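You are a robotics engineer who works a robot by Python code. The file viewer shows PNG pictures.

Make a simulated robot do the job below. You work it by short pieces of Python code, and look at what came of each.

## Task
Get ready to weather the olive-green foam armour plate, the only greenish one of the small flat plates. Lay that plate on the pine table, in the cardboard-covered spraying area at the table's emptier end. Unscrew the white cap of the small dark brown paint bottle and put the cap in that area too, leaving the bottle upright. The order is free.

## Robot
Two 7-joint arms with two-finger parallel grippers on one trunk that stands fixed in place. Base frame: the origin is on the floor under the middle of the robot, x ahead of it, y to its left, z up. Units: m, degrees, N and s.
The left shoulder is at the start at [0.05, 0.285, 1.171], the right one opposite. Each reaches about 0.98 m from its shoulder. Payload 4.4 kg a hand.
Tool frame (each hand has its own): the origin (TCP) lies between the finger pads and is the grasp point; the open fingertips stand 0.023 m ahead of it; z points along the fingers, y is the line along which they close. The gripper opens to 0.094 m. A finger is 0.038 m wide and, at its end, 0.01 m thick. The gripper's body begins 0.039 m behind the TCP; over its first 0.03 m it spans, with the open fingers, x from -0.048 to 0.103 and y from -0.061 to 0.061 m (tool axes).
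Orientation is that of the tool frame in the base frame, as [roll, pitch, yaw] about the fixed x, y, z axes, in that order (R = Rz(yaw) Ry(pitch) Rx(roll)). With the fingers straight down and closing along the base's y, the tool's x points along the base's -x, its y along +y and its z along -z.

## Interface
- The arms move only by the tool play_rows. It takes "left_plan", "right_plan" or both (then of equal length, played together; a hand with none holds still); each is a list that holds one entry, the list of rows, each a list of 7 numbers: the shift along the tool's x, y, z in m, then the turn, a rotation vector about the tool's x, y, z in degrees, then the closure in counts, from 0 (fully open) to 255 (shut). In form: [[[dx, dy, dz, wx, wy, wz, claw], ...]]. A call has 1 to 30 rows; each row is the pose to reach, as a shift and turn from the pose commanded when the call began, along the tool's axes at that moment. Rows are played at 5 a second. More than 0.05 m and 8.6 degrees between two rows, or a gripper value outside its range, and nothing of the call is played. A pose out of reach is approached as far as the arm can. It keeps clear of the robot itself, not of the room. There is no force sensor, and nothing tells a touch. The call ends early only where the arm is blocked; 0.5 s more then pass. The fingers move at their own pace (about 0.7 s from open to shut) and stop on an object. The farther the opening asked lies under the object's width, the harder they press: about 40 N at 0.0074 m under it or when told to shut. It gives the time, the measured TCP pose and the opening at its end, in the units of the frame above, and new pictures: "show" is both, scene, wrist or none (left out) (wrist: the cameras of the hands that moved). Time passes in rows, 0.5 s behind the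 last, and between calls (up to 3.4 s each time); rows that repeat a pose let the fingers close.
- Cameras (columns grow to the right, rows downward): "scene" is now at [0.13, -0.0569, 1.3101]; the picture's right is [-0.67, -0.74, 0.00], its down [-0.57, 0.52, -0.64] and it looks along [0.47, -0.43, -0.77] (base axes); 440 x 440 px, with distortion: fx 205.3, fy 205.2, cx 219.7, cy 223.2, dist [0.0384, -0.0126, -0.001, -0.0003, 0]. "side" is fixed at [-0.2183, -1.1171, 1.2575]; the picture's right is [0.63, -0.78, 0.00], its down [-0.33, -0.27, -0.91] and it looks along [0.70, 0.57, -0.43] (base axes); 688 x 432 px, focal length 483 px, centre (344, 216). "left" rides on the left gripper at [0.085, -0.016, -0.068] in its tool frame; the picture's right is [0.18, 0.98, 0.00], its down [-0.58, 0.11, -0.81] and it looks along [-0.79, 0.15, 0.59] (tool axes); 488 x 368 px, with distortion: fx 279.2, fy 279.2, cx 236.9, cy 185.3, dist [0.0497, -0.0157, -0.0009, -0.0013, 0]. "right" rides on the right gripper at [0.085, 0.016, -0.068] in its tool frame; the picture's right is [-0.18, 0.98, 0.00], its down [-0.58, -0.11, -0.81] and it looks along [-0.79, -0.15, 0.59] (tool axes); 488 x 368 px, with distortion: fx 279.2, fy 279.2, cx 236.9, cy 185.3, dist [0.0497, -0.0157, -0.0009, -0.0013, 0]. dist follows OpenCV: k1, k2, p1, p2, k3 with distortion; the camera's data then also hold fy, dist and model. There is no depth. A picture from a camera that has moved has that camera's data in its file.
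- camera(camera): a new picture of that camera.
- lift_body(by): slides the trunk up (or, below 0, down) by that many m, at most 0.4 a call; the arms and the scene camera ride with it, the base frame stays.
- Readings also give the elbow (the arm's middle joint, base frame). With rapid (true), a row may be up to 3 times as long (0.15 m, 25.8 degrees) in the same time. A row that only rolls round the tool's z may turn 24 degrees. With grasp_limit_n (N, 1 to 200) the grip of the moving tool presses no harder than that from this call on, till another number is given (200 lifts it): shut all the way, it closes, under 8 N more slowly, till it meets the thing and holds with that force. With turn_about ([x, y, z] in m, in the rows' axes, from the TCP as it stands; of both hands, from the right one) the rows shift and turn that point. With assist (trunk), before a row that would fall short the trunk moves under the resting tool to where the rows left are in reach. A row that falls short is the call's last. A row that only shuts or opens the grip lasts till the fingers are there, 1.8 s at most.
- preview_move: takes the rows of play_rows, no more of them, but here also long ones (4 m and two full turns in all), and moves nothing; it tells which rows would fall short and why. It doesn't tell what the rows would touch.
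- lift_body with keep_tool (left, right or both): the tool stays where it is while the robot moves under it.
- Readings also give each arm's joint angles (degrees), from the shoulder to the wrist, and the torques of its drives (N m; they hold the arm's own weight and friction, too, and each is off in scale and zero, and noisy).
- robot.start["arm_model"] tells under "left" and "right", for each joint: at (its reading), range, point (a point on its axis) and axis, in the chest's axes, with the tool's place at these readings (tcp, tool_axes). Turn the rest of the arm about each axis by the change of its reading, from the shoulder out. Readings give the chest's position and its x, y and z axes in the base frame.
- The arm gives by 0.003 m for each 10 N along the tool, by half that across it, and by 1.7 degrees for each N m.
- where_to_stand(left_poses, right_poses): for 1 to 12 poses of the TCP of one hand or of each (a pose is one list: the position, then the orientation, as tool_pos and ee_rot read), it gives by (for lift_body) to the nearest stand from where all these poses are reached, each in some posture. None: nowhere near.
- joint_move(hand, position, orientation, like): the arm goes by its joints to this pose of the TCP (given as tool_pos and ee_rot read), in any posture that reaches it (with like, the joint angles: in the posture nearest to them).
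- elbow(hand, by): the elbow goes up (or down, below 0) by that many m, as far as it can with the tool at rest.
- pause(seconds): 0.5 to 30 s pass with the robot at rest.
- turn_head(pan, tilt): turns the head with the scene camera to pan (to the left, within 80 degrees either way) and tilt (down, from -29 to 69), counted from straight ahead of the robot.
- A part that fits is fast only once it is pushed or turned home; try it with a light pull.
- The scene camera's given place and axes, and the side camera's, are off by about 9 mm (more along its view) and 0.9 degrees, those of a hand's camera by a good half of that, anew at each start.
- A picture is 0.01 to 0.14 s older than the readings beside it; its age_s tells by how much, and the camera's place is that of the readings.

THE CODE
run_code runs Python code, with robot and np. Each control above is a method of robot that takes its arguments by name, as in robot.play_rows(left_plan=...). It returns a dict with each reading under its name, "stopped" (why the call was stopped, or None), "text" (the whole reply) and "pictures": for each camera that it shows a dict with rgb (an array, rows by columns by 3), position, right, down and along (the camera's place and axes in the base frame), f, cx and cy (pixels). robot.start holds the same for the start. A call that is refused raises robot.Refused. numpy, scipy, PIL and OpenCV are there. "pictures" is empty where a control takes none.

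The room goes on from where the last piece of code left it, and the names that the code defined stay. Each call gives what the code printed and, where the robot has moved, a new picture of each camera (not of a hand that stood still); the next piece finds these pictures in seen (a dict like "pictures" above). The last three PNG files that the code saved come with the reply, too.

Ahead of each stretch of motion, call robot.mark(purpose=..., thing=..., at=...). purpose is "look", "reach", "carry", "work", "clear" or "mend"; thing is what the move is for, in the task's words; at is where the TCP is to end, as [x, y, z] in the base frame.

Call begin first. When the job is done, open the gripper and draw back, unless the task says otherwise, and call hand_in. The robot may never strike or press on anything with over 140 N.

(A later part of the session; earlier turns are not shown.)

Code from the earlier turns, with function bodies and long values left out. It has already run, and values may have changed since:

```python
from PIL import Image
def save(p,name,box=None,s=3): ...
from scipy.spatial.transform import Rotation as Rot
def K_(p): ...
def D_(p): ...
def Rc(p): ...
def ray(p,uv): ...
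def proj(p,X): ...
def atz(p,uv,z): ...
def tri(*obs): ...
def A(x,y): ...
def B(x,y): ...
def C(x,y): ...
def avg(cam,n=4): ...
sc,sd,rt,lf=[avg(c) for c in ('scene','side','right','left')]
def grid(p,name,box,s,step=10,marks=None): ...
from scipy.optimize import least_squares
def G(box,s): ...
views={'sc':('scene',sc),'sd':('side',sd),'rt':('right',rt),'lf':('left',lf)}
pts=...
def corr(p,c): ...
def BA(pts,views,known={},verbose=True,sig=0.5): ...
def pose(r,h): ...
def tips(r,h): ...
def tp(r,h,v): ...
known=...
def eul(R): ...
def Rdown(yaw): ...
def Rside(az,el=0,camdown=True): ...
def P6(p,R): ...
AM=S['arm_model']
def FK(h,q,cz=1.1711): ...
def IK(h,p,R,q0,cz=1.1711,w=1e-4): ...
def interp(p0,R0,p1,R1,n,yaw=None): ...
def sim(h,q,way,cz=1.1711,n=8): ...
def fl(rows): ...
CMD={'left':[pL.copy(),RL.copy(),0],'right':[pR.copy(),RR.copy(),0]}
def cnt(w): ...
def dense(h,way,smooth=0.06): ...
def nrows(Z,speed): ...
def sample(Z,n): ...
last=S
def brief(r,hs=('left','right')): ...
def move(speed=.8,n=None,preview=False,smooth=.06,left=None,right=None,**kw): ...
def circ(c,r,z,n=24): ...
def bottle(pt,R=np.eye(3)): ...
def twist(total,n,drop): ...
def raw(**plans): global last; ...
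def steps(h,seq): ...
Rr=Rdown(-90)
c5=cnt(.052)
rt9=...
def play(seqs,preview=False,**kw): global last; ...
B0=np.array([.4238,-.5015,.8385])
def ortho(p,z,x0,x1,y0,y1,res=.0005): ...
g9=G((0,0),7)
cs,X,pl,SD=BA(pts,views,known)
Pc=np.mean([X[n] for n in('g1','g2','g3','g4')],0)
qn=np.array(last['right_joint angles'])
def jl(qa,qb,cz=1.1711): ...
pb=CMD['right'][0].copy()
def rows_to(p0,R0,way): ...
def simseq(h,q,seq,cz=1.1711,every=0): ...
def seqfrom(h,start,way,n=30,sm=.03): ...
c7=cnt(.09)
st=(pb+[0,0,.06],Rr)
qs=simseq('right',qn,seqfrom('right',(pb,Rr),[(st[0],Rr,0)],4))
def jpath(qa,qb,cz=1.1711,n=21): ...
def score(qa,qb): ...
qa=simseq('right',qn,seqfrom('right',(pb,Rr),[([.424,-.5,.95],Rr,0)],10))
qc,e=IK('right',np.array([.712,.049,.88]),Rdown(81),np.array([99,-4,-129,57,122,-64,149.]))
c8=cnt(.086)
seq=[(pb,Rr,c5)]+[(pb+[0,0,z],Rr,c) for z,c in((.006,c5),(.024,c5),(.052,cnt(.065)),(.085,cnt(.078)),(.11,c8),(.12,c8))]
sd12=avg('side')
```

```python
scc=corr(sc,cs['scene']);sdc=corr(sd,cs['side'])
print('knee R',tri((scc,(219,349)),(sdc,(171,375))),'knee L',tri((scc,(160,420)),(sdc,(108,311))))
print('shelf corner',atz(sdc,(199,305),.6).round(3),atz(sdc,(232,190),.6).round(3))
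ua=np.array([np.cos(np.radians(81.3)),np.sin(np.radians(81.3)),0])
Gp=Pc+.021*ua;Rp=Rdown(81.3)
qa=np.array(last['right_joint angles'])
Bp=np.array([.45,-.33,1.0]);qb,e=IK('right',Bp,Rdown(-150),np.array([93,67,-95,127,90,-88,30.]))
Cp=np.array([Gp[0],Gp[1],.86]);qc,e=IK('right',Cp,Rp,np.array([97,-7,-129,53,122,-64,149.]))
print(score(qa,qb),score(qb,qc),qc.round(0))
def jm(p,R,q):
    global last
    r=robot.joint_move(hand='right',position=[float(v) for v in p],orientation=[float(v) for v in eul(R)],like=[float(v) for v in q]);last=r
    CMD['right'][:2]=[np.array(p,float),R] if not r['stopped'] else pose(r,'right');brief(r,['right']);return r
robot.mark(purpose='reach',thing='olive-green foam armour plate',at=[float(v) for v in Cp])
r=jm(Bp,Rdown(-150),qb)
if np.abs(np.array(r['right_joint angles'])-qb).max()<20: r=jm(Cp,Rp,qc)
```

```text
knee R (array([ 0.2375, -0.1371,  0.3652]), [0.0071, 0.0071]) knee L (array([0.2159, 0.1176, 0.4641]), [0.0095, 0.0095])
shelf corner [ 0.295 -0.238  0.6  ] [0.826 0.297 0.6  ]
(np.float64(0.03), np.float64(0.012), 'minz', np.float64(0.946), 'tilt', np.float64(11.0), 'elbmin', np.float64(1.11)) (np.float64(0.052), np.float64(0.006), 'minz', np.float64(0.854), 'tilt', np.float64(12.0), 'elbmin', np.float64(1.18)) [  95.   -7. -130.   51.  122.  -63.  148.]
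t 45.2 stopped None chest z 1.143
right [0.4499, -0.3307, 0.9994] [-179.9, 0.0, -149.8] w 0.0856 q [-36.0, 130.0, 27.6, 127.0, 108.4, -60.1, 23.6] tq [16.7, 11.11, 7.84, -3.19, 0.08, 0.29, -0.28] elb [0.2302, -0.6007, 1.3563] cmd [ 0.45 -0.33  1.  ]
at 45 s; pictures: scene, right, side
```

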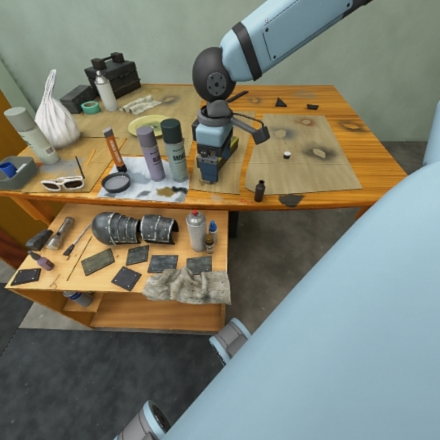

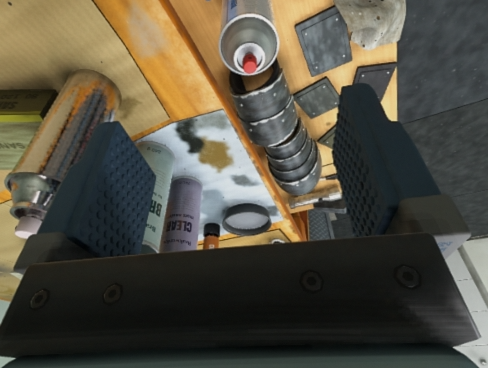

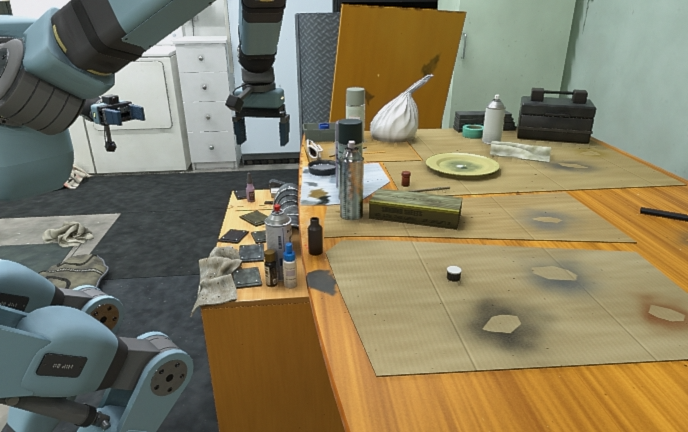

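```python
print(last['text'])
cz=last['chest position'][2]
qa=np.array(last['right_joint angles'])
def score2(qa,qb,cz):
    J=jpath(qa,qb,cz);P=np.array([j[0] for j in J]);d=P[-1]-P[0];d/=np.linalg.norm(d)
    return float(np.linalg.norm(np.cross(P-P[0],d),axis=1).max().round(3)),float((min(P[0,2],P[-1,2])-P[:,2].min()).round(3)),float(P[:,2].min().round(3))
for zc in(.86,1.0):
  for q0 in ([70,0,-70,55,60,-90,145],[85,2,-98,57,90,-80,150],[99,-4,-129,57,122,-64,149]):
    q,e=IK('right',np.array([Gp[0],Gp[1],zc]),Rp,np.array(q0,float),cz);print(zc,q.round(0),score2(qa,q,cz))
jl(qa,q,cz)
```

```text
t: 45.2
left_tool_pos: [0.4192, 0.1902, 0.9732]
left_ee_rot: [-36.8, 89.8, -121.9]
left_width: 0.0601
left_joint angles: [92.9, 67.6, -122.6, 127.4, -152.4, -32.1, -140.4]
left_joint torques: [13.79, -0.53, 7.75, 2.78, 0.38, -1.01, 0.0]
left_elbow: [0.2256, 0.6667, 1.1414]
right_tool_pos: [0.4499, -0.3307, 0.9994]
right_ee_rot: [-179.9, 0.0, -149.8]
right_width: 0.0856
right_joint angles: [-36.0, 130.0, 27.6, 127.0, 108.4, -60.1, 23.6]
right_joint torques: [16.7, 11.11, 7.84, -3.19, 0.08, 0.29, -0.28]
right_elbow: [0.2302, -0.6007, 1.3563]
trunk travel left (down, up): [-0.25, 0.313]
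chest position: [-0.0008, 0.0011, 1.143]
chest axes: [[1.0, 0.0, 0.0], [0.0, 1.0, -0.0001], [0.0, 0.0001, 1.0]]
head pan, tilt: [-42.3, 50.5]
0.86 [ 70.  -2. -70.  53.  61. -94. 150.] (0.322, 0.136, 0.724)
0.86 [ 84.  -1. -98.  53.  90. -80. 153.] (0.293, 0.133, 0.727)
0.86 [  97.   -7. -129.   53.  122.  -65.  149.] (0.267, 0.141, 0.719)
1.0 [  79.   -2.  -65.   56.   66. -104.  152.] (0.275, 0.182, 0.818)
1.0 [ 94.   1. -94.  56.  95. -89. 154.] (0.247, 0.178, 0.822)
1.0 [ 108.   -4. -124.   56.  126.  -73.  148.] (0.222, 0.186, 0.814)
[ 0.449 -0.33   1.   ] z [-0. -0. -1.] elbow [ 0.23 -0.6   1.36]
[ 0.471 -0.466  1.011] z [ 0.09  0.15 -0.98] elbow [ 0.12 -0.67  1.3 ]
[ 0.473 -0.536  0.958] z [ 0.16  0.38 -0.91] elbow [ 0.07 -0.7   1.19]
[ 0.503 -0.51   0.877] z [ 0.15  0.61 -0.78] elbow [ 0.09 -0.7   1.07]
[ 0.562 -0.398  0.822] z [ 0.03  0.76 -0.64] elbow [ 0.18 -0.65  0.99]
[ 0.617 -0.245  0.818] z [-0.16  0.78 -0.6 ] elbow [ 0.3  -0.57  0.97]
[ 0.649 -0.102  0.85 ] z [-0.31  0.64 -0.7 ] elbow [ 0.41 -0.47  1.03]
[ 0.675 -0.004  0.906] z [-0.28  0.35 -0.89] elbow [ 0.46 -0.36  1.14]
[0.712 0.049 1.   ] z [ 0.  0. -1.] elbow [ 0.45 -0.24  1.26]
at 45 s; pictures: none, as the robot has not moved
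```

```python
def swivel(q,dz,cz,n=30):
    q=np.array(q,float);p,R,P=FK('right',q,cz);z0=P[3][2];lo,hi=np.array(AM['right']['range']).T
    for z in np.linspace(z0,z0+dz,n+1)[1:]:
        q0=q.copy()
        def f(x):
            a,b,P=FK('right',x,cz);return np.r_[(a-p)*10,Rot.from_matrix(b@R.T).as_rotvec(),(P[3][2]-z),1e-5*(x-q0)]
        q=least_squares(f,np.clip(q,lo+.01,hi-.01),bounds=(lo,hi)).x
    print('  swivel',dz,q.round(0),FK('right',q,cz)[2][3].round(3));return q
here=(CMD['right'][0],CMD['right'][1])
for T1 in ([.33,-.48,1.0],[.35,-.50,1.0],[.31,-.49,1.0]):
    print(T1)
    q1=simseq('right',qa,seqfrom('right',here,[(T1,Rdown(-150),0)],8),cz)
    e0=FK('right',q1,cz)[2][3][2]
    for zt_ in (cz+.03,cz):
        q2=swivel(q1,zt_-e0,cz)
        simseq('right',q2,seqfrom('right',(T1,Rdown(-150)),[([.47,-.24,.98],Rdown(160),0),([Gp[0],Gp[1],.85],Rp,0)],24),cz,every=8)
```

```text
[0.33, -0.48, 1.0]
    [ 0.33 -0.48  1.  ] q [ 15. 119. -27. 136. 104. -63.   2.] elbow [ 0.02 -0.66  1.34] 0.0
  swivel -0.16558676790950333 [ 68. 101. -67. 136.  94. -88.   6.] [-0.004 -0.701  1.173]
    [ 0.332 -0.477  1.   ] q [ 68. 100. -67. 137.  94. -88.   8.] elbow [ 0.   -0.7   1.17] 0.0
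    [ 0.45  -0.274  0.983] q [  72.   58.  -69.  127.   86. -100.   80.] elbow [ 0.28 -0.63  1.08] 0.0
    [ 0.624 -0.056  0.897] q [ 71.  19. -75.  87.  71. -97. 134.] elbow [ 0.43 -0.41  1.02] 0.0
    [0.712 0.049 0.85 ] q [ 72.  -2. -75.  53.  66. -91. 150.] elbow [ 0.45 -0.25  1.02] 0.0
  swivel -0.19558676790950336 [ 91. 100. -87. 136.  92. -93.   7.] [-0.003 -0.702  1.143]
    [ 0.332 -0.477  1.   ] q [ 91.  99. -87. 137.  92. -93.   8.] elbow [ 0.   -0.7   1.14] 0.0
    [ 0.45  -0.274  0.983] q [ 89.  59. -89. 127.  90. -91.  81.] elbow [ 0.28 -0.64  1.14] 0.0
    [ 0.624 -0.056  0.897] q [ 83.  21. -91.  87.  83. -86. 137.] elbow [ 0.45 -0.41  1.09] 0.0
    [0.712 0.049 0.85 ] q [ 79.  -1. -91.  53.  82. -83. 153.] elbow [ 0.46 -0.26  1.07] 0.0
[0.35, -0.5, 1.0]
    [ 0.35 -0.5   1.  ] q [ 14. 118. -26. 132. 104. -65.  -1.] elbow [ 0.02 -0.66  1.33] 0.0
  swivel -0.15597019329729633 [ 66. 100. -65. 132.  94. -88.   3.] [ 0.004 -0.702  1.173]
    [ 0.351 -0.497  1.   ] q [ 66.  99. -65. 132.  94. -88.   4.] elbow [ 0.01 -0.7   1.17] 0.0
    [ 0.453 -0.277  0.983] q [  70.   58.  -67.  127.   85. -101.   80.] elbow [ 0.28 -0.63  1.07] 0.0
    [ 0.624 -0.056  0.897] q [ 70.  19. -73.  87.  70. -98. 134.] elbow [ 0.43 -0.4   1.01] 0.0
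    [0.712 0.049 0.85 ] q [ 71.  -2. -73.  53.  64. -91. 150.] elbow [ 0.45 -0.25  1.01] 0.0
  swivel -0.18597019329729636 [ 91.  99. -88. 132.  92. -93.   3.] [ 0.005 -0.703  1.143]
    [ 0.351 -0.497  1.   ] q [ 91.  98. -88. 132.  92. -93.   5.] elbow [ 0.01 -0.7   1.14] 0.0
    [ 0.453 -0.277  0.983] q [ 90.  60. -89. 127.  90. -90.  80.] elbow [ 0.28 -0.64  1.14] 0.0
    [ 0.624 -0.056  0.897] q [ 83.  21. -92.  87.  84. -86. 137.] elbow [ 0.45 -0.41  1.09] 0.0
    [0.712 0.049 0.85 ] q [ 79.  -1. -91.  53.  82. -83. 153.] elbow [ 0.46 -0.26  1.07] 0.0
[0.31, -0.49, 1.0]
    [ 0.31 -0.49  1.  ] q [ 19. 123. -33. 138. 105. -60.  -1.] elbow [-0.   -0.64  1.36] 0.0
  swivel -0.18444255971965107 [ 74. 105. -73. 138.  94. -88.   4.] [-0.033 -0.696  1.173]
    [ 0.312 -0.487  1.   ] q [ 74. 104. -73. 138.  94. -88.   5.] elbow [-0.03 -0.7   1.17] 0.0
    [ 0.446 -0.278  0.983] q [ 76.  59. -74. 128.  87. -97.  80.] elbow [ 0.28 -0.64  1.09] 0.0
    [ 0.623 -0.057  0.898] q [ 74.  20. -79.  87.  75. -94. 135.] elbow [ 0.44 -0.41  1.04] 0.0
    [0.712 0.049 0.85 ] q [ 74.  -1. -79.  53.  70. -89. 151.] elbow [ 0.45 -0.26  1.03] 0.0
  swivel -0.2144425597196511 [ 91. 104. -87. 138.  93. -93.   4.] [-0.032 -0.697  1.143]
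    [ 0.312 -0.487  1.   ] q [ 91. 103. -87. 138.  93. -93.   5.] elbow [-0.03 -0.7   1.14] 0.0
    [ 0.446 -0.278  0.983] q [ 89.  60. -89. 128.  90. -91.  80.] elbow [ 0.27 -0.64  1.14] 0.0
    [ 0.623 -0.057  0.898] q [ 83.  21. -91.  87.  83. -86. 136.] elbow [ 0.45 -0.42  1.09] 0.0
    [0.712 0.049 0.85 ] q [ 79.  -1. -91.  53.  82. -83. 153.] elbow [ 0.46 -0.26  1.06] 0.0
at 45 s; pictures: none, as the robot has not moved
```

```python
T1=np.array([.35,-.49,1.0])
robot.mark(purpose='mend',thing='olive-green foam armour plate',at=[float(v) for v in T1])
r=move(right=[(T1,Rdown(-170),c8)],n=7)
cz=r['chest position'][2];dz=cz-.015-r['right_elbow'][2];print(dz)
q2=swivel(r['right_joint angles'],dz,cz)
if q2[0]>60:
    r=robot.elbow(hand='right',by=float(dz));last=r;print([l for l in r['text'].split('\n') if ':' not in l or 'elbow' in l]);brief(r,['right'])
    wr=[([.47,-.24,.99],Rdown(145),c8),([Gp[0],Gp[1],.84],Rp,c8)]
    Z=dense('right',wr);sr=sample(Z,nrows(Z,.85));print(steps('right',sr))
    play({'right':sr},preview=True);simseq('right',r['right_joint angles'],sr,r['chest position'][2],every=4)
```

```text
t 47.7 stopped None chest z 1.1429
right [0.3502, -0.4885, 0.9997] [179.8, 0.1, -169.9] w 0.0856 q [16.5, 113.3, -25.9, 133.2, 101.9, -69.0, 22.2] tq [6.73, 17.77, 7.72, -1.9, -0.17, 0.23, -0.22] elb [0.0187, -0.6729, 1.3011] cmd [ 0.35 -0.49  1.  ]
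-0.1731999999999998
  swivel -0.1731999999999998 [ 108.   98. -103.  133.   92.  -95.   25.] [ 0.013 -0.704  1.126]
['left_elbow: [0.2265, 0.6655, 1.1414]', 'right_elbow: [0.011, -0.7025, 1.1788]']
t 50.8 stopped None chest z 1.1443
right [0.3513, -0.4881, 0.9993] [179.8, 0.0, -169.9] w 0.0856 q [59.8, 99.3, -59.6, 133.2, 94.0, -87.1, 24.9] tq [6.62, 10.27, 7.98, -1.25, -0.02, 0.23, -0.3] elb [0.011, -0.7025, 1.1788] cmd [ 0.35 -0.49  1.  ]
(np.float64(0.0415), np.float64(6.73))
22 rows: every row is in reach
    [ 0.352 -0.487  1.   ] q [ 60.  99. -59. 133.  94. -88.  26.] elbow [ 0.01 -0.7   1.18] 0.0
    [ 0.391 -0.405  0.997] q [ 62.  82. -58. 133.  90. -96.  56.] elbow [ 0.12 -0.7   1.12] 0.0
    [ 0.463 -0.258  0.988] q [  67.   53.  -63.  125.   84. -105.  100.] elbow [ 0.3  -0.61  1.05] 0.0
    [ 0.558 -0.135  0.936] q [  68.   32.  -68.  105.   74. -103.  126.] elbow [ 0.39 -0.49  1.01] 0.0
    [ 0.656 -0.018  0.875] q [ 68.  12. -71.  76.  65. -98. 143.] elbow [ 0.44 -0.35  0.99] 0.0
    [0.71  0.046 0.841] q [ 69.  -2. -71.  53.  62. -92. 149.] elbow [ 0.44 -0.25  1.  ] 0.0
    [0.712 0.049 0.84 ] q [ 69.  -2. -71.  52.  62. -92. 149.] elbow [ 0.44 -0.25  1.  ] 0.0
at 51 s; pictures: scene, right, side
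```

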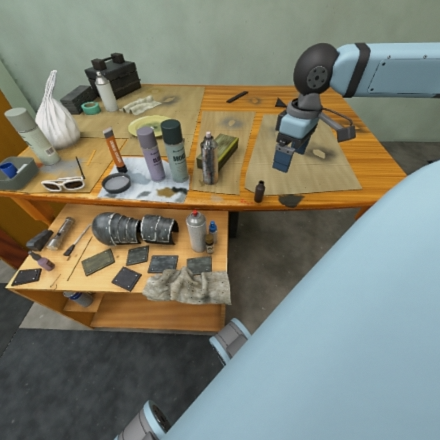

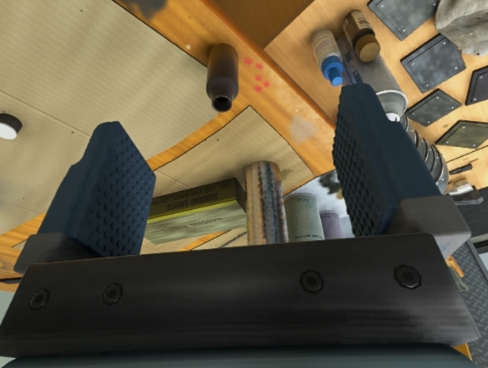

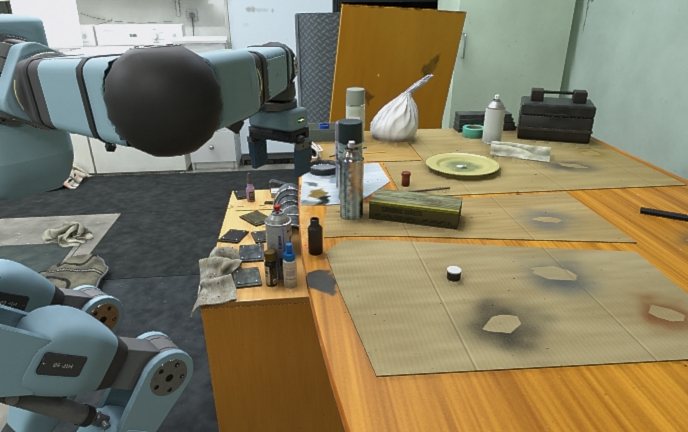

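```python
robot.mark(purpose='reach',thing='olive-green foam armour plate',at=[float(Gp[0]),float(Gp[1]),.84])
r=play({'right':sr})
cz=r['chest position'][2];rt12=avg('right',3)
grid(rt12,'a.png',(100,0,400,200),4.5)
for d in(0,.1,.15,.2):
    q2=swivel(r['right_joint angles'],d,cz,10) if d else r['right_joint angles']
    simseq('right',q2,seqfrom('right',([Gp[0],Gp[1],.72],Rp),[([Gp[0],Gp[1],.625],Rp,0)],6),cz-.12)
```

```text
t 56.2 stopped None chest z 1.1458
right [0.712, 0.0477, 0.8381] [179.9, 0.1, 81.2] w 0.0856 q [70.6, -2.0, -74.8, 51.8, 65.1, -89.8, 149.8] tq [30.65, -2.12, 7.02, 4.17, -0.08, 0.32, -0.3] elb [0.4483, -0.2507, 1.0114] cmd [0.7119 0.0486 0.84  ]
    [0.712 0.049 0.625] q [ 65.  -5. -77.  43.  63. -81. 146.] elbow [ 0.43 -0.23  0.86] 0.0
  swivel 0.1 [  86.   -2. -108.   52.   98.  -74.  152.] [ 0.468 -0.249  1.112]
    [0.712 0.049 0.625] q [  78.   -6. -110.   43.   96.  -68.  148.] elbow [ 0.46 -0.22  0.93] 0.0
  swivel 0.15 [  94.   -6. -125.   52.  117.  -65.  149.] [ 0.466 -0.223  1.162]
    [0.712 0.049 0.625] q [  84.   -9. -128.   43.  115.  -61.  146.] elbow [ 0.46 -0.2   0.97] 0.0
  swivel 0.2 [ 101.  -14. -147.   52.  144.  -57.  141.] [ 0.451 -0.173  1.209]
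    [0.712 0.049 0.625] q [  89.  -15. -147.   43.  138.  -55.  141.] elbow [ 0.45 -0.17  1.  ] 0.0
at 56 s; pictures: scene, right, side, a.png
```

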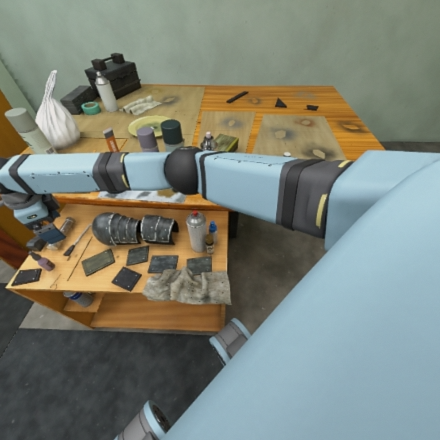

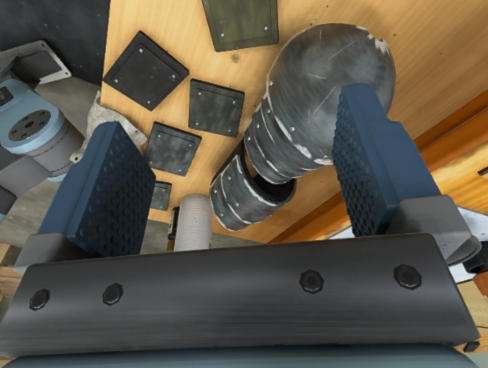

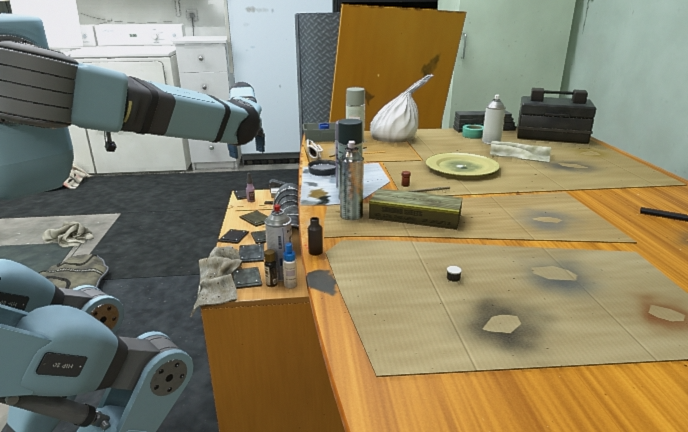

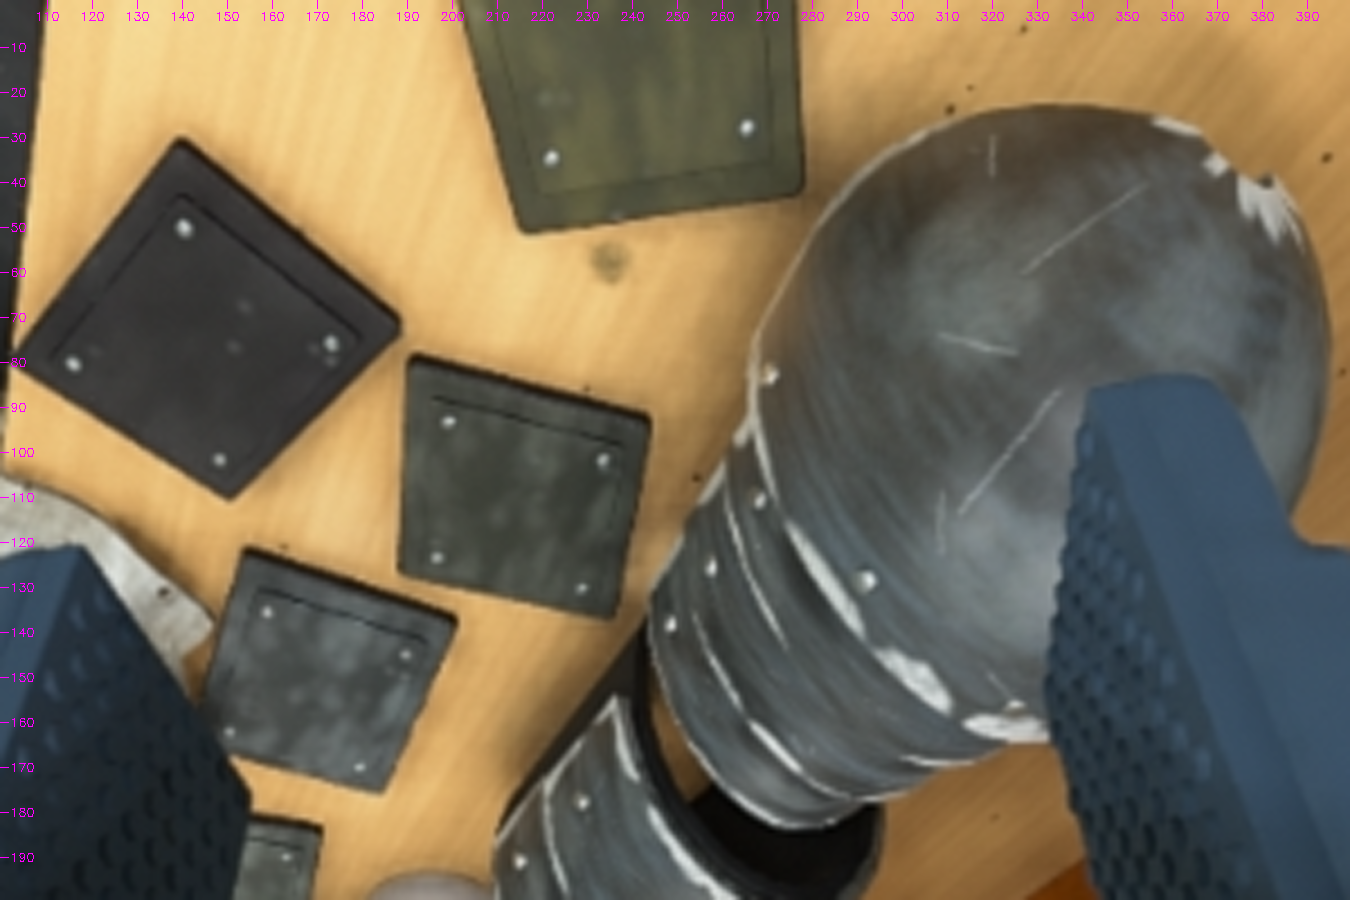

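```python
robot.mark(purpose='reach',thing='olive-green foam armour plate',at=[float(Gp[0]),float(Gp[1]),.72])
r=robot.elbow(hand='right',by=.16);last=r;brief(r,['right'])
if r['right_elbow'][2]>1.09:
    r=robot.lift_body(by=-.12);last=r
    CMD['right'][0]=CMD['right'][0]+[0,0,-.12];CMD['left'][0]=CMD['left'][0]+[0,0,-.12];brief(r)
    rt13=avg('right',4)
    grid(rt13,'a.png',(130,0,400,200),5)
```

```text
t 58.1 stopped None chest z 1.1468
right [0.7124, 0.0481, 0.8402] [179.9, 0.1, 81.2] w 0.0856 q [94.8, -7.1, -128.8, 51.7, 120.7, -63.6, 148.5] tq [32.66, 1.63, 5.86, -4.93, -0.13, 0.25, -0.33] elb [0.4646, -0.2169, 1.1702] cmd [0.7119 0.0486 0.84  ]
t 60.1 stopped None chest z 1.0253
left [0.4195, 0.1888, 0.8537] [-36.4, 89.7, -121.6] w 0.0601 q [92.7, 67.4, -122.9, 127.2, -152.1, -32.3, -141.0] tq [13.78, -1.77, 8.28, 2.26, 0.54, -1.08, -0.12] elb [0.2271, 0.6663, 1.0219] cmd [0.42 0.19 0.85]
right [0.7113, 0.0483, 0.7184] [179.9, 0.1, 81.2] w 0.0856 q [95.4, -7.3, -129.5, 51.8, 121.6, -63.3, 148.3] tq [31.15, 1.0, 6.46, -5.16, -0.22, 0.43, -0.26] elb [0.4614, -0.2145, 1.0538] cmd [0.7119 0.0486 0.72  ]
at 60 s; pictures: scene, right, left, side, a.png
```

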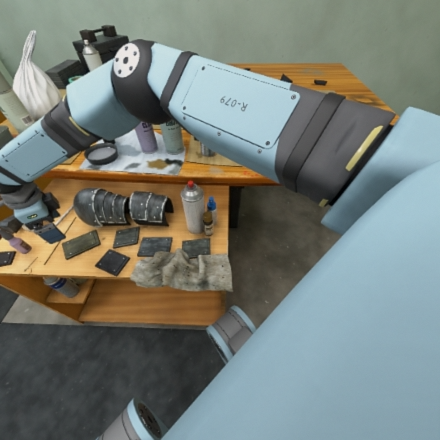

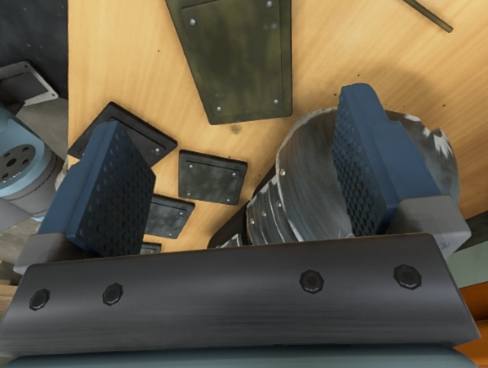

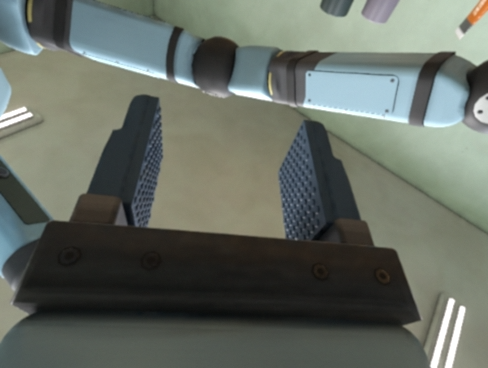

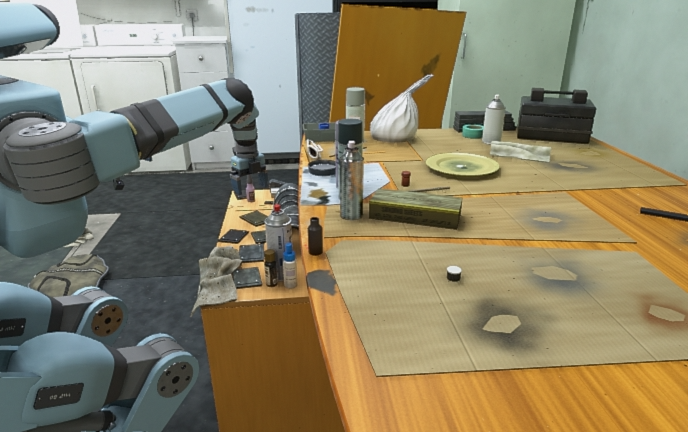

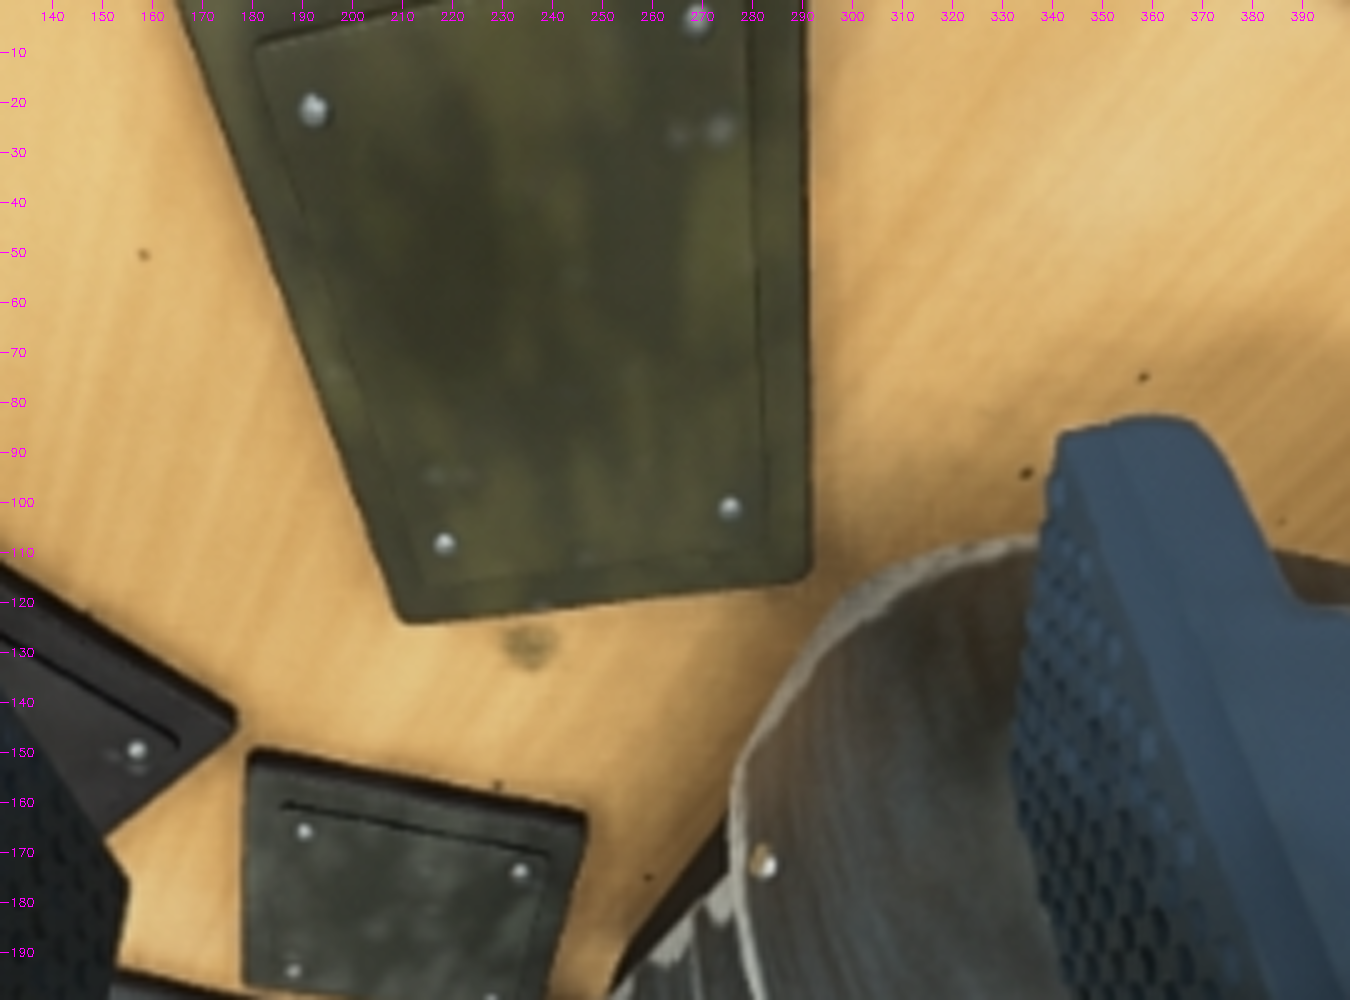

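```python
h12=G((100,0),4.5);h13=G((130,0),5)
views['rt12']=('right',rt12);views['rt13']=('right',rt13)
pts['g2'][1].update(rt12=h12(747,127),rt13=h13(730,508))
pts['g3'][1].update(rt12=h12(551,158),rt13=h13(445,544))
pts['g4'][1].update(rt13=h13(314,110));pts['g1'][1].update(rt13=h13(697,18))
pts['knot'][1].update(rt12=h12(609,262),rt13=h13(529,646))
pts['m4'][1].update(rt12=h12(331,344),rt13=h13(137,750));pts['m1'][1].update(rt12=h12(184,228))
pts['m2'][1].update(rt12=h12(219,460));pts['m3'][1].update(rt12=h12(73,364))
pts['n1'][1].update(rt12=h12(437,557),rt13=h13(294,971))
pts['n2']=('R',{'rt9':g9(837,342),'rt12':h12(448,421),'rt13':h13(304,831)})
pts['n3']=('R',{'rt9':g9(603,244),'rt12':h12(603,461),'rt13':h13(520,872)})
pts['s1']=('S',{'rt12':h12(950,109),'rt13':h13(1026,473)})
pts['s2']=('S',{'rt12':h12(1023,29),'rt13':h13(1143,377)})
pts['s3']=('S',{'rt12':h12(696,478),'rt13':h13(648,878)})
cs,X,pl,SD=BA(pts,views,known)
for n in ['g1','g2','g3','g4','knot','s1','s2','s3']: print(n,X[n].round(4),SD[n].round(4))
r13=corr(rt13,cs['right']);r12=corr(rt12,cs['right']);r9=corr(rt9,cs['right'])
print('corner',tri((r13,h13(812,578)),(r12,h12(805,194)),(r9,g9(484,536))),tri((r13,h13(401,625)),(r12,h12(522,235)),(r9,g9(783,534))))
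zt=pl[1]+.0045
eA=[atz(r13,h13(*u),zt) for u in[(178,0),(396,610)]];eB=[atz(r13,h13(*u),zt) for u in[(803,0),(811,560)]]
print(np.round(eA,4),np.round(eB,4))
for e in(eA,eB): d=e[0]-e[1];print(np.degrees(np.arctan2(d[1],d[0])))
ims=[ortho(p,zt,.64,.84,-.08,.12,.0004) for p in(r13,r12)]
Image.fromarray(np.hstack(ims)).save('b.png')
```

```text
planes [0.778  0.5989 0.6071] [0.0008 0.0009 0.0006]
scene [-4.9  3.   0.1] [ 0.43  0.05 -0.27]
side [-13.   -3.   -1.6] [-0.83  0.   -0.19]
right [ 0.5 -1.3  3.6] [-0.33 -0.42 -0.14]
left [ 2.7 -1.4 -7.1] [-0.17 -0.28 -0.25]
big [('cb2', 'rt1', array([-0.5,  1.2])), ('dot2', 'rt1', array([-0.6,  1.1])), ('cb2', 'rt2', array([ 0.5, -2. ])), ('dot2', 'rt2', array([ 0.9, -1.5])), ('l+f', 'sc', array([1. , 0.2])), ('rt2', 'rt', array([-1.2, -1.1])), ('rt3', 'rt', array([-1.1, -0.3])), ('rt4', 'rt', array([-1. , -0.8])), ('lf2', 'lf', array([-1. , -2.5])), ('r11', 'rt1', array([2.8, 2.9])), ('r13', 'rt1', array([-1.2,  4.1]))]
g1 [0.7373 0.0573 0.6071] [0.0003 0.0004 0.0008]
g2 [ 0.7266 -0.0084  0.6071] [0.0003 0.0004 0.0007]
g3 [ 0.6828 -0.0001  0.6071] [0.0003 0.0004 0.0007]
g4 [0.6919 0.063  0.6072] [0.0004 0.0004 0.0008]
knot [ 0.6856 -0.0319  0.5982] [0.0004 0.0005 0.0007]
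s1 [ 0.7706 -0.0238  0.5991] [0.0004 0.0009 0.0012]
s2 [ 0.7875 -0.0128  0.5991] [0.0004 0.0008 0.0012]
s3 [ 0.6883 -0.1015  0.599 ] [0.0005 0.0013 0.0012]
corner (array([ 0.7353, -0.0274,  0.605 ]), [0.0007, 0.0008, 0.0015]) (array([ 0.6684, -0.0154,  0.6037]), [0.0002, 0.0005, 0.0007])
[[ 0.6815  0.0769  0.6034]
 [ 0.6689 -0.0127  0.6034]] [[ 0.7492  0.0535  0.6034]
 [ 0.7363 -0.0256  0.6034]]
82.00537229992597
80.79668810873156
at 60 s; pictures: b.png
```

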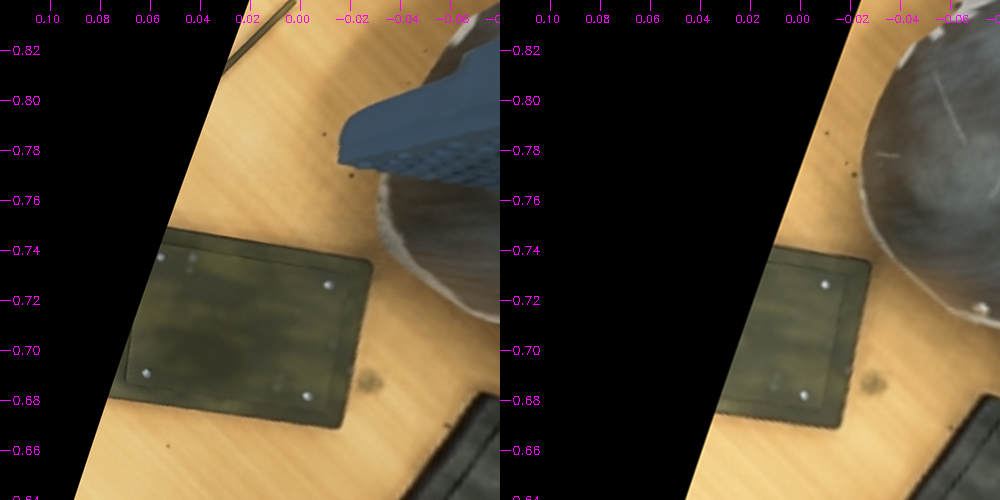

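```python
Gq=np.array([.7130,.0463,.6235]);Rp=Rdown(81.4);c9=cnt(.082)
robot.mark(purpose='reach',thing='olive-green foam armour plate',at=[.7125,.046,.6225])
sr=sample(dense('right',[(Gq+[0,0,.04],Rp,c9),(Gq,Rp,c9)]),7)
if 'every row' in play({'right':sr},preview=True)['text']:
    r=play({'right':sr})
    rt14=avg('right',3);r14=corr(rt14,cs['right'])
    grid(r14,'a.png',(70,0,420,260),4,marks=proj(r14,[X[n] for n in('g1','g2','g3','g4')]))
    grid(avg('side'),'b.png',(215,150,300,240),11)
```

```text
7 rows: every row is in reach
t 61.8 stopped None chest z 1.0286
right [0.714, 0.0471, 0.6248] [-180.0, 0.0, 81.2] w 0.0826 q [81.8, -8.4, -122.8, 41.5, 109.3, -63.3, 146.3] tq [31.35, -0.72, 5.47, -3.23, -0.21, 0.4, -0.29] elb [0.4557, -0.2081, 0.9588] cmd [0.713  0.0463 0.6235]
at 62 s; pictures: scene, right, left, side, a.png, b.png
```

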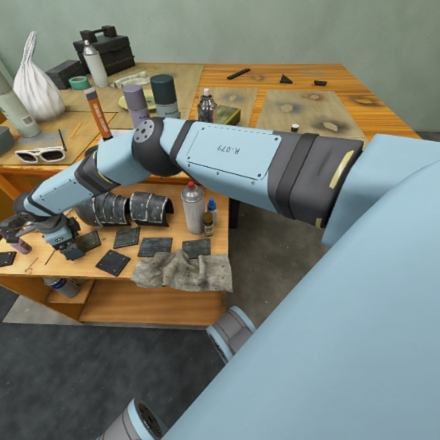

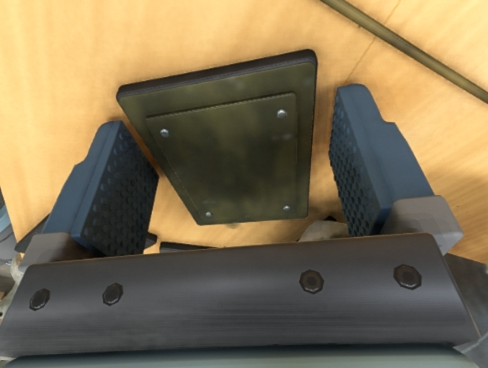

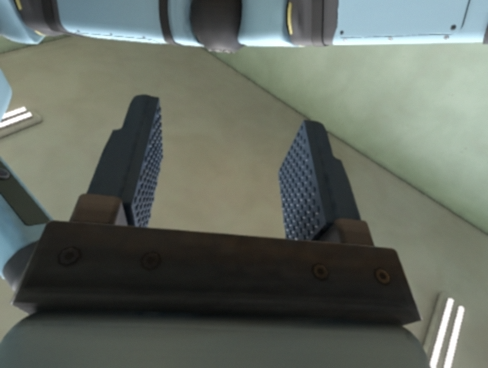

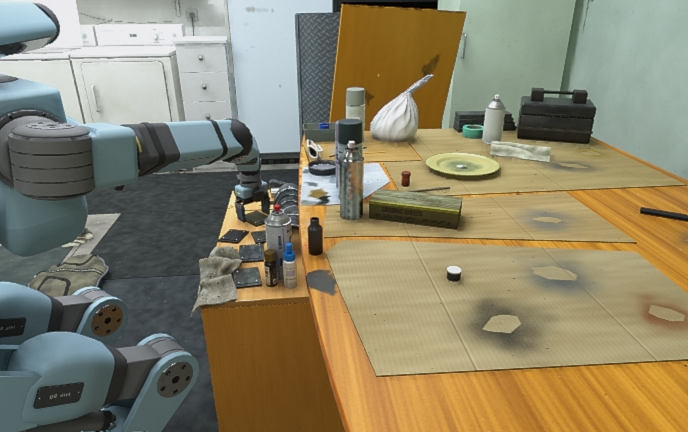

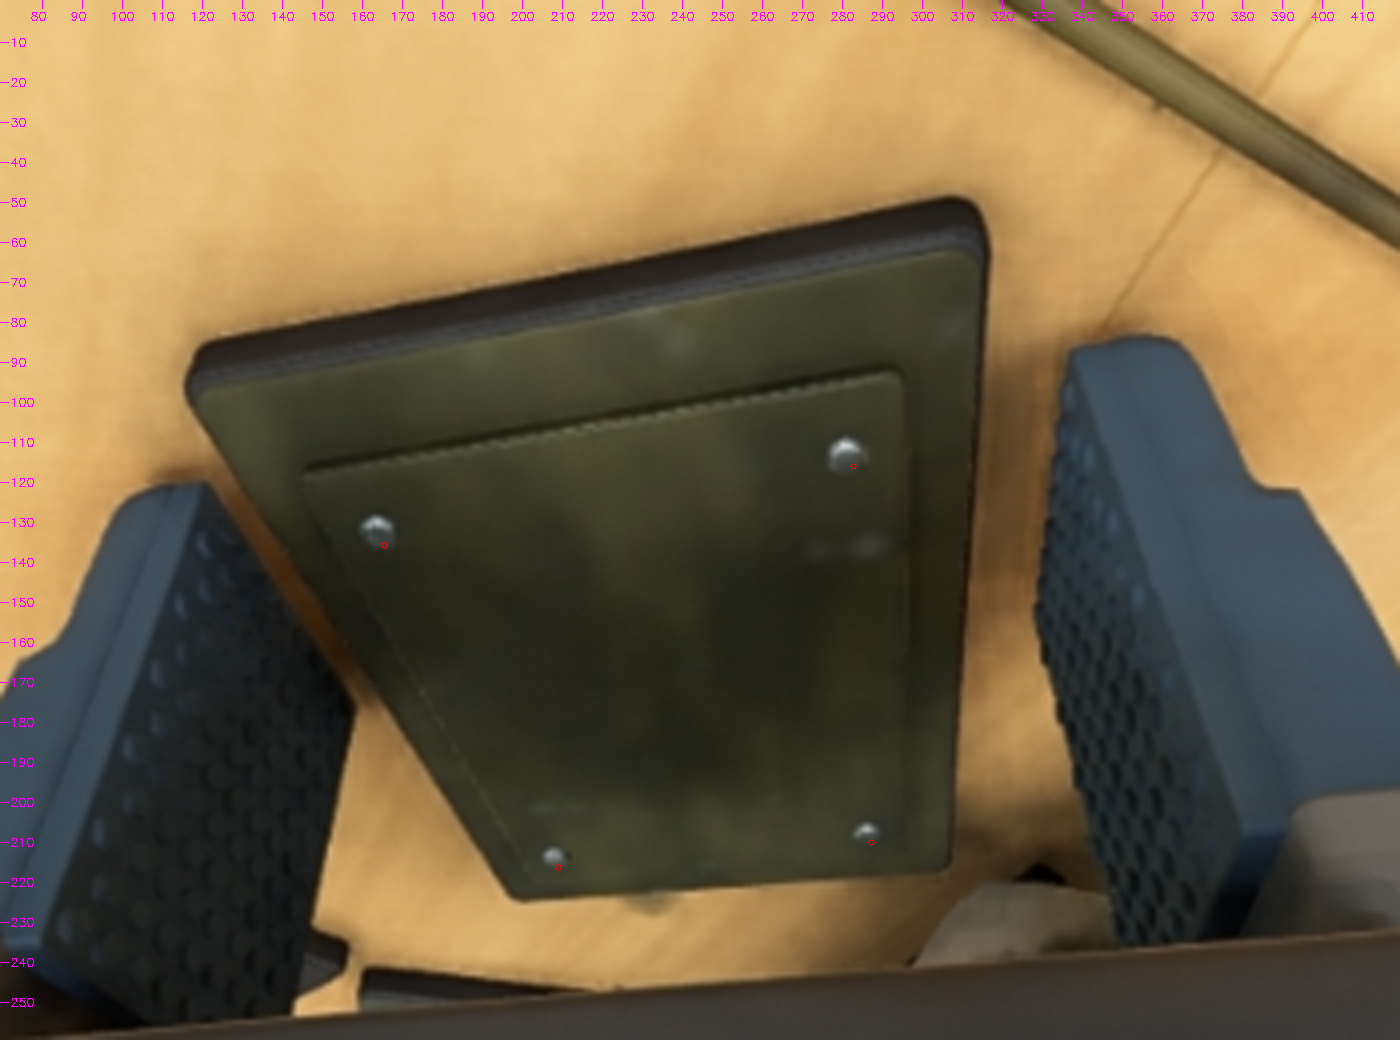

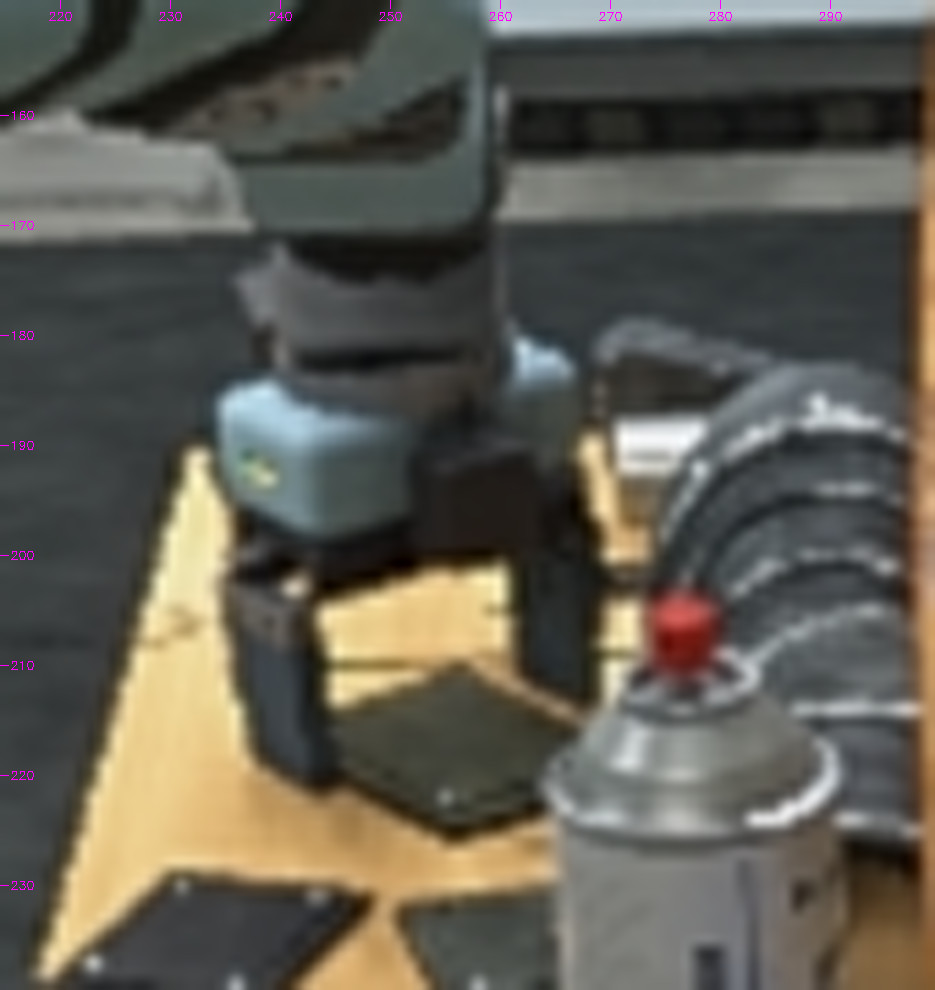

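```python
Gq2=Gq+[-.002,0,-.0025]
robot.mark(purpose='reach',thing='olive-green foam armour plate',at=[.712,.047,.6223])
r=play({'right':[(Gq2,Rp,c9),(Gq2,Rp,cnt(.078)),(Gq2,Rp,255)]},grasp_limit_n=15)
rt15=avg('right',3);r15=corr(rt15,cs['right'])
grid(r15,'a.png',(70,0,420,260),4,marks=proj(r15,[X[n] for n in('g1','g2','g3','g4')]))
```

```text
t 63.7 stopped None chest z 1.0286
right [0.7106, 0.0463, 0.6212] [180.0, 0.0, 81.4] w 0.071 q [81.9, -8.1, -122.8, 42.4, 109.0, -62.9, 146.8] tq [31.53, -0.78, 6.16, -3.62, -0.13, 0.26, -0.3] elb [0.4593, -0.2106, 0.9592] cmd [0.711  0.0463 0.621 ]
at 64 s; pictures: scene, right, side, a.png
```

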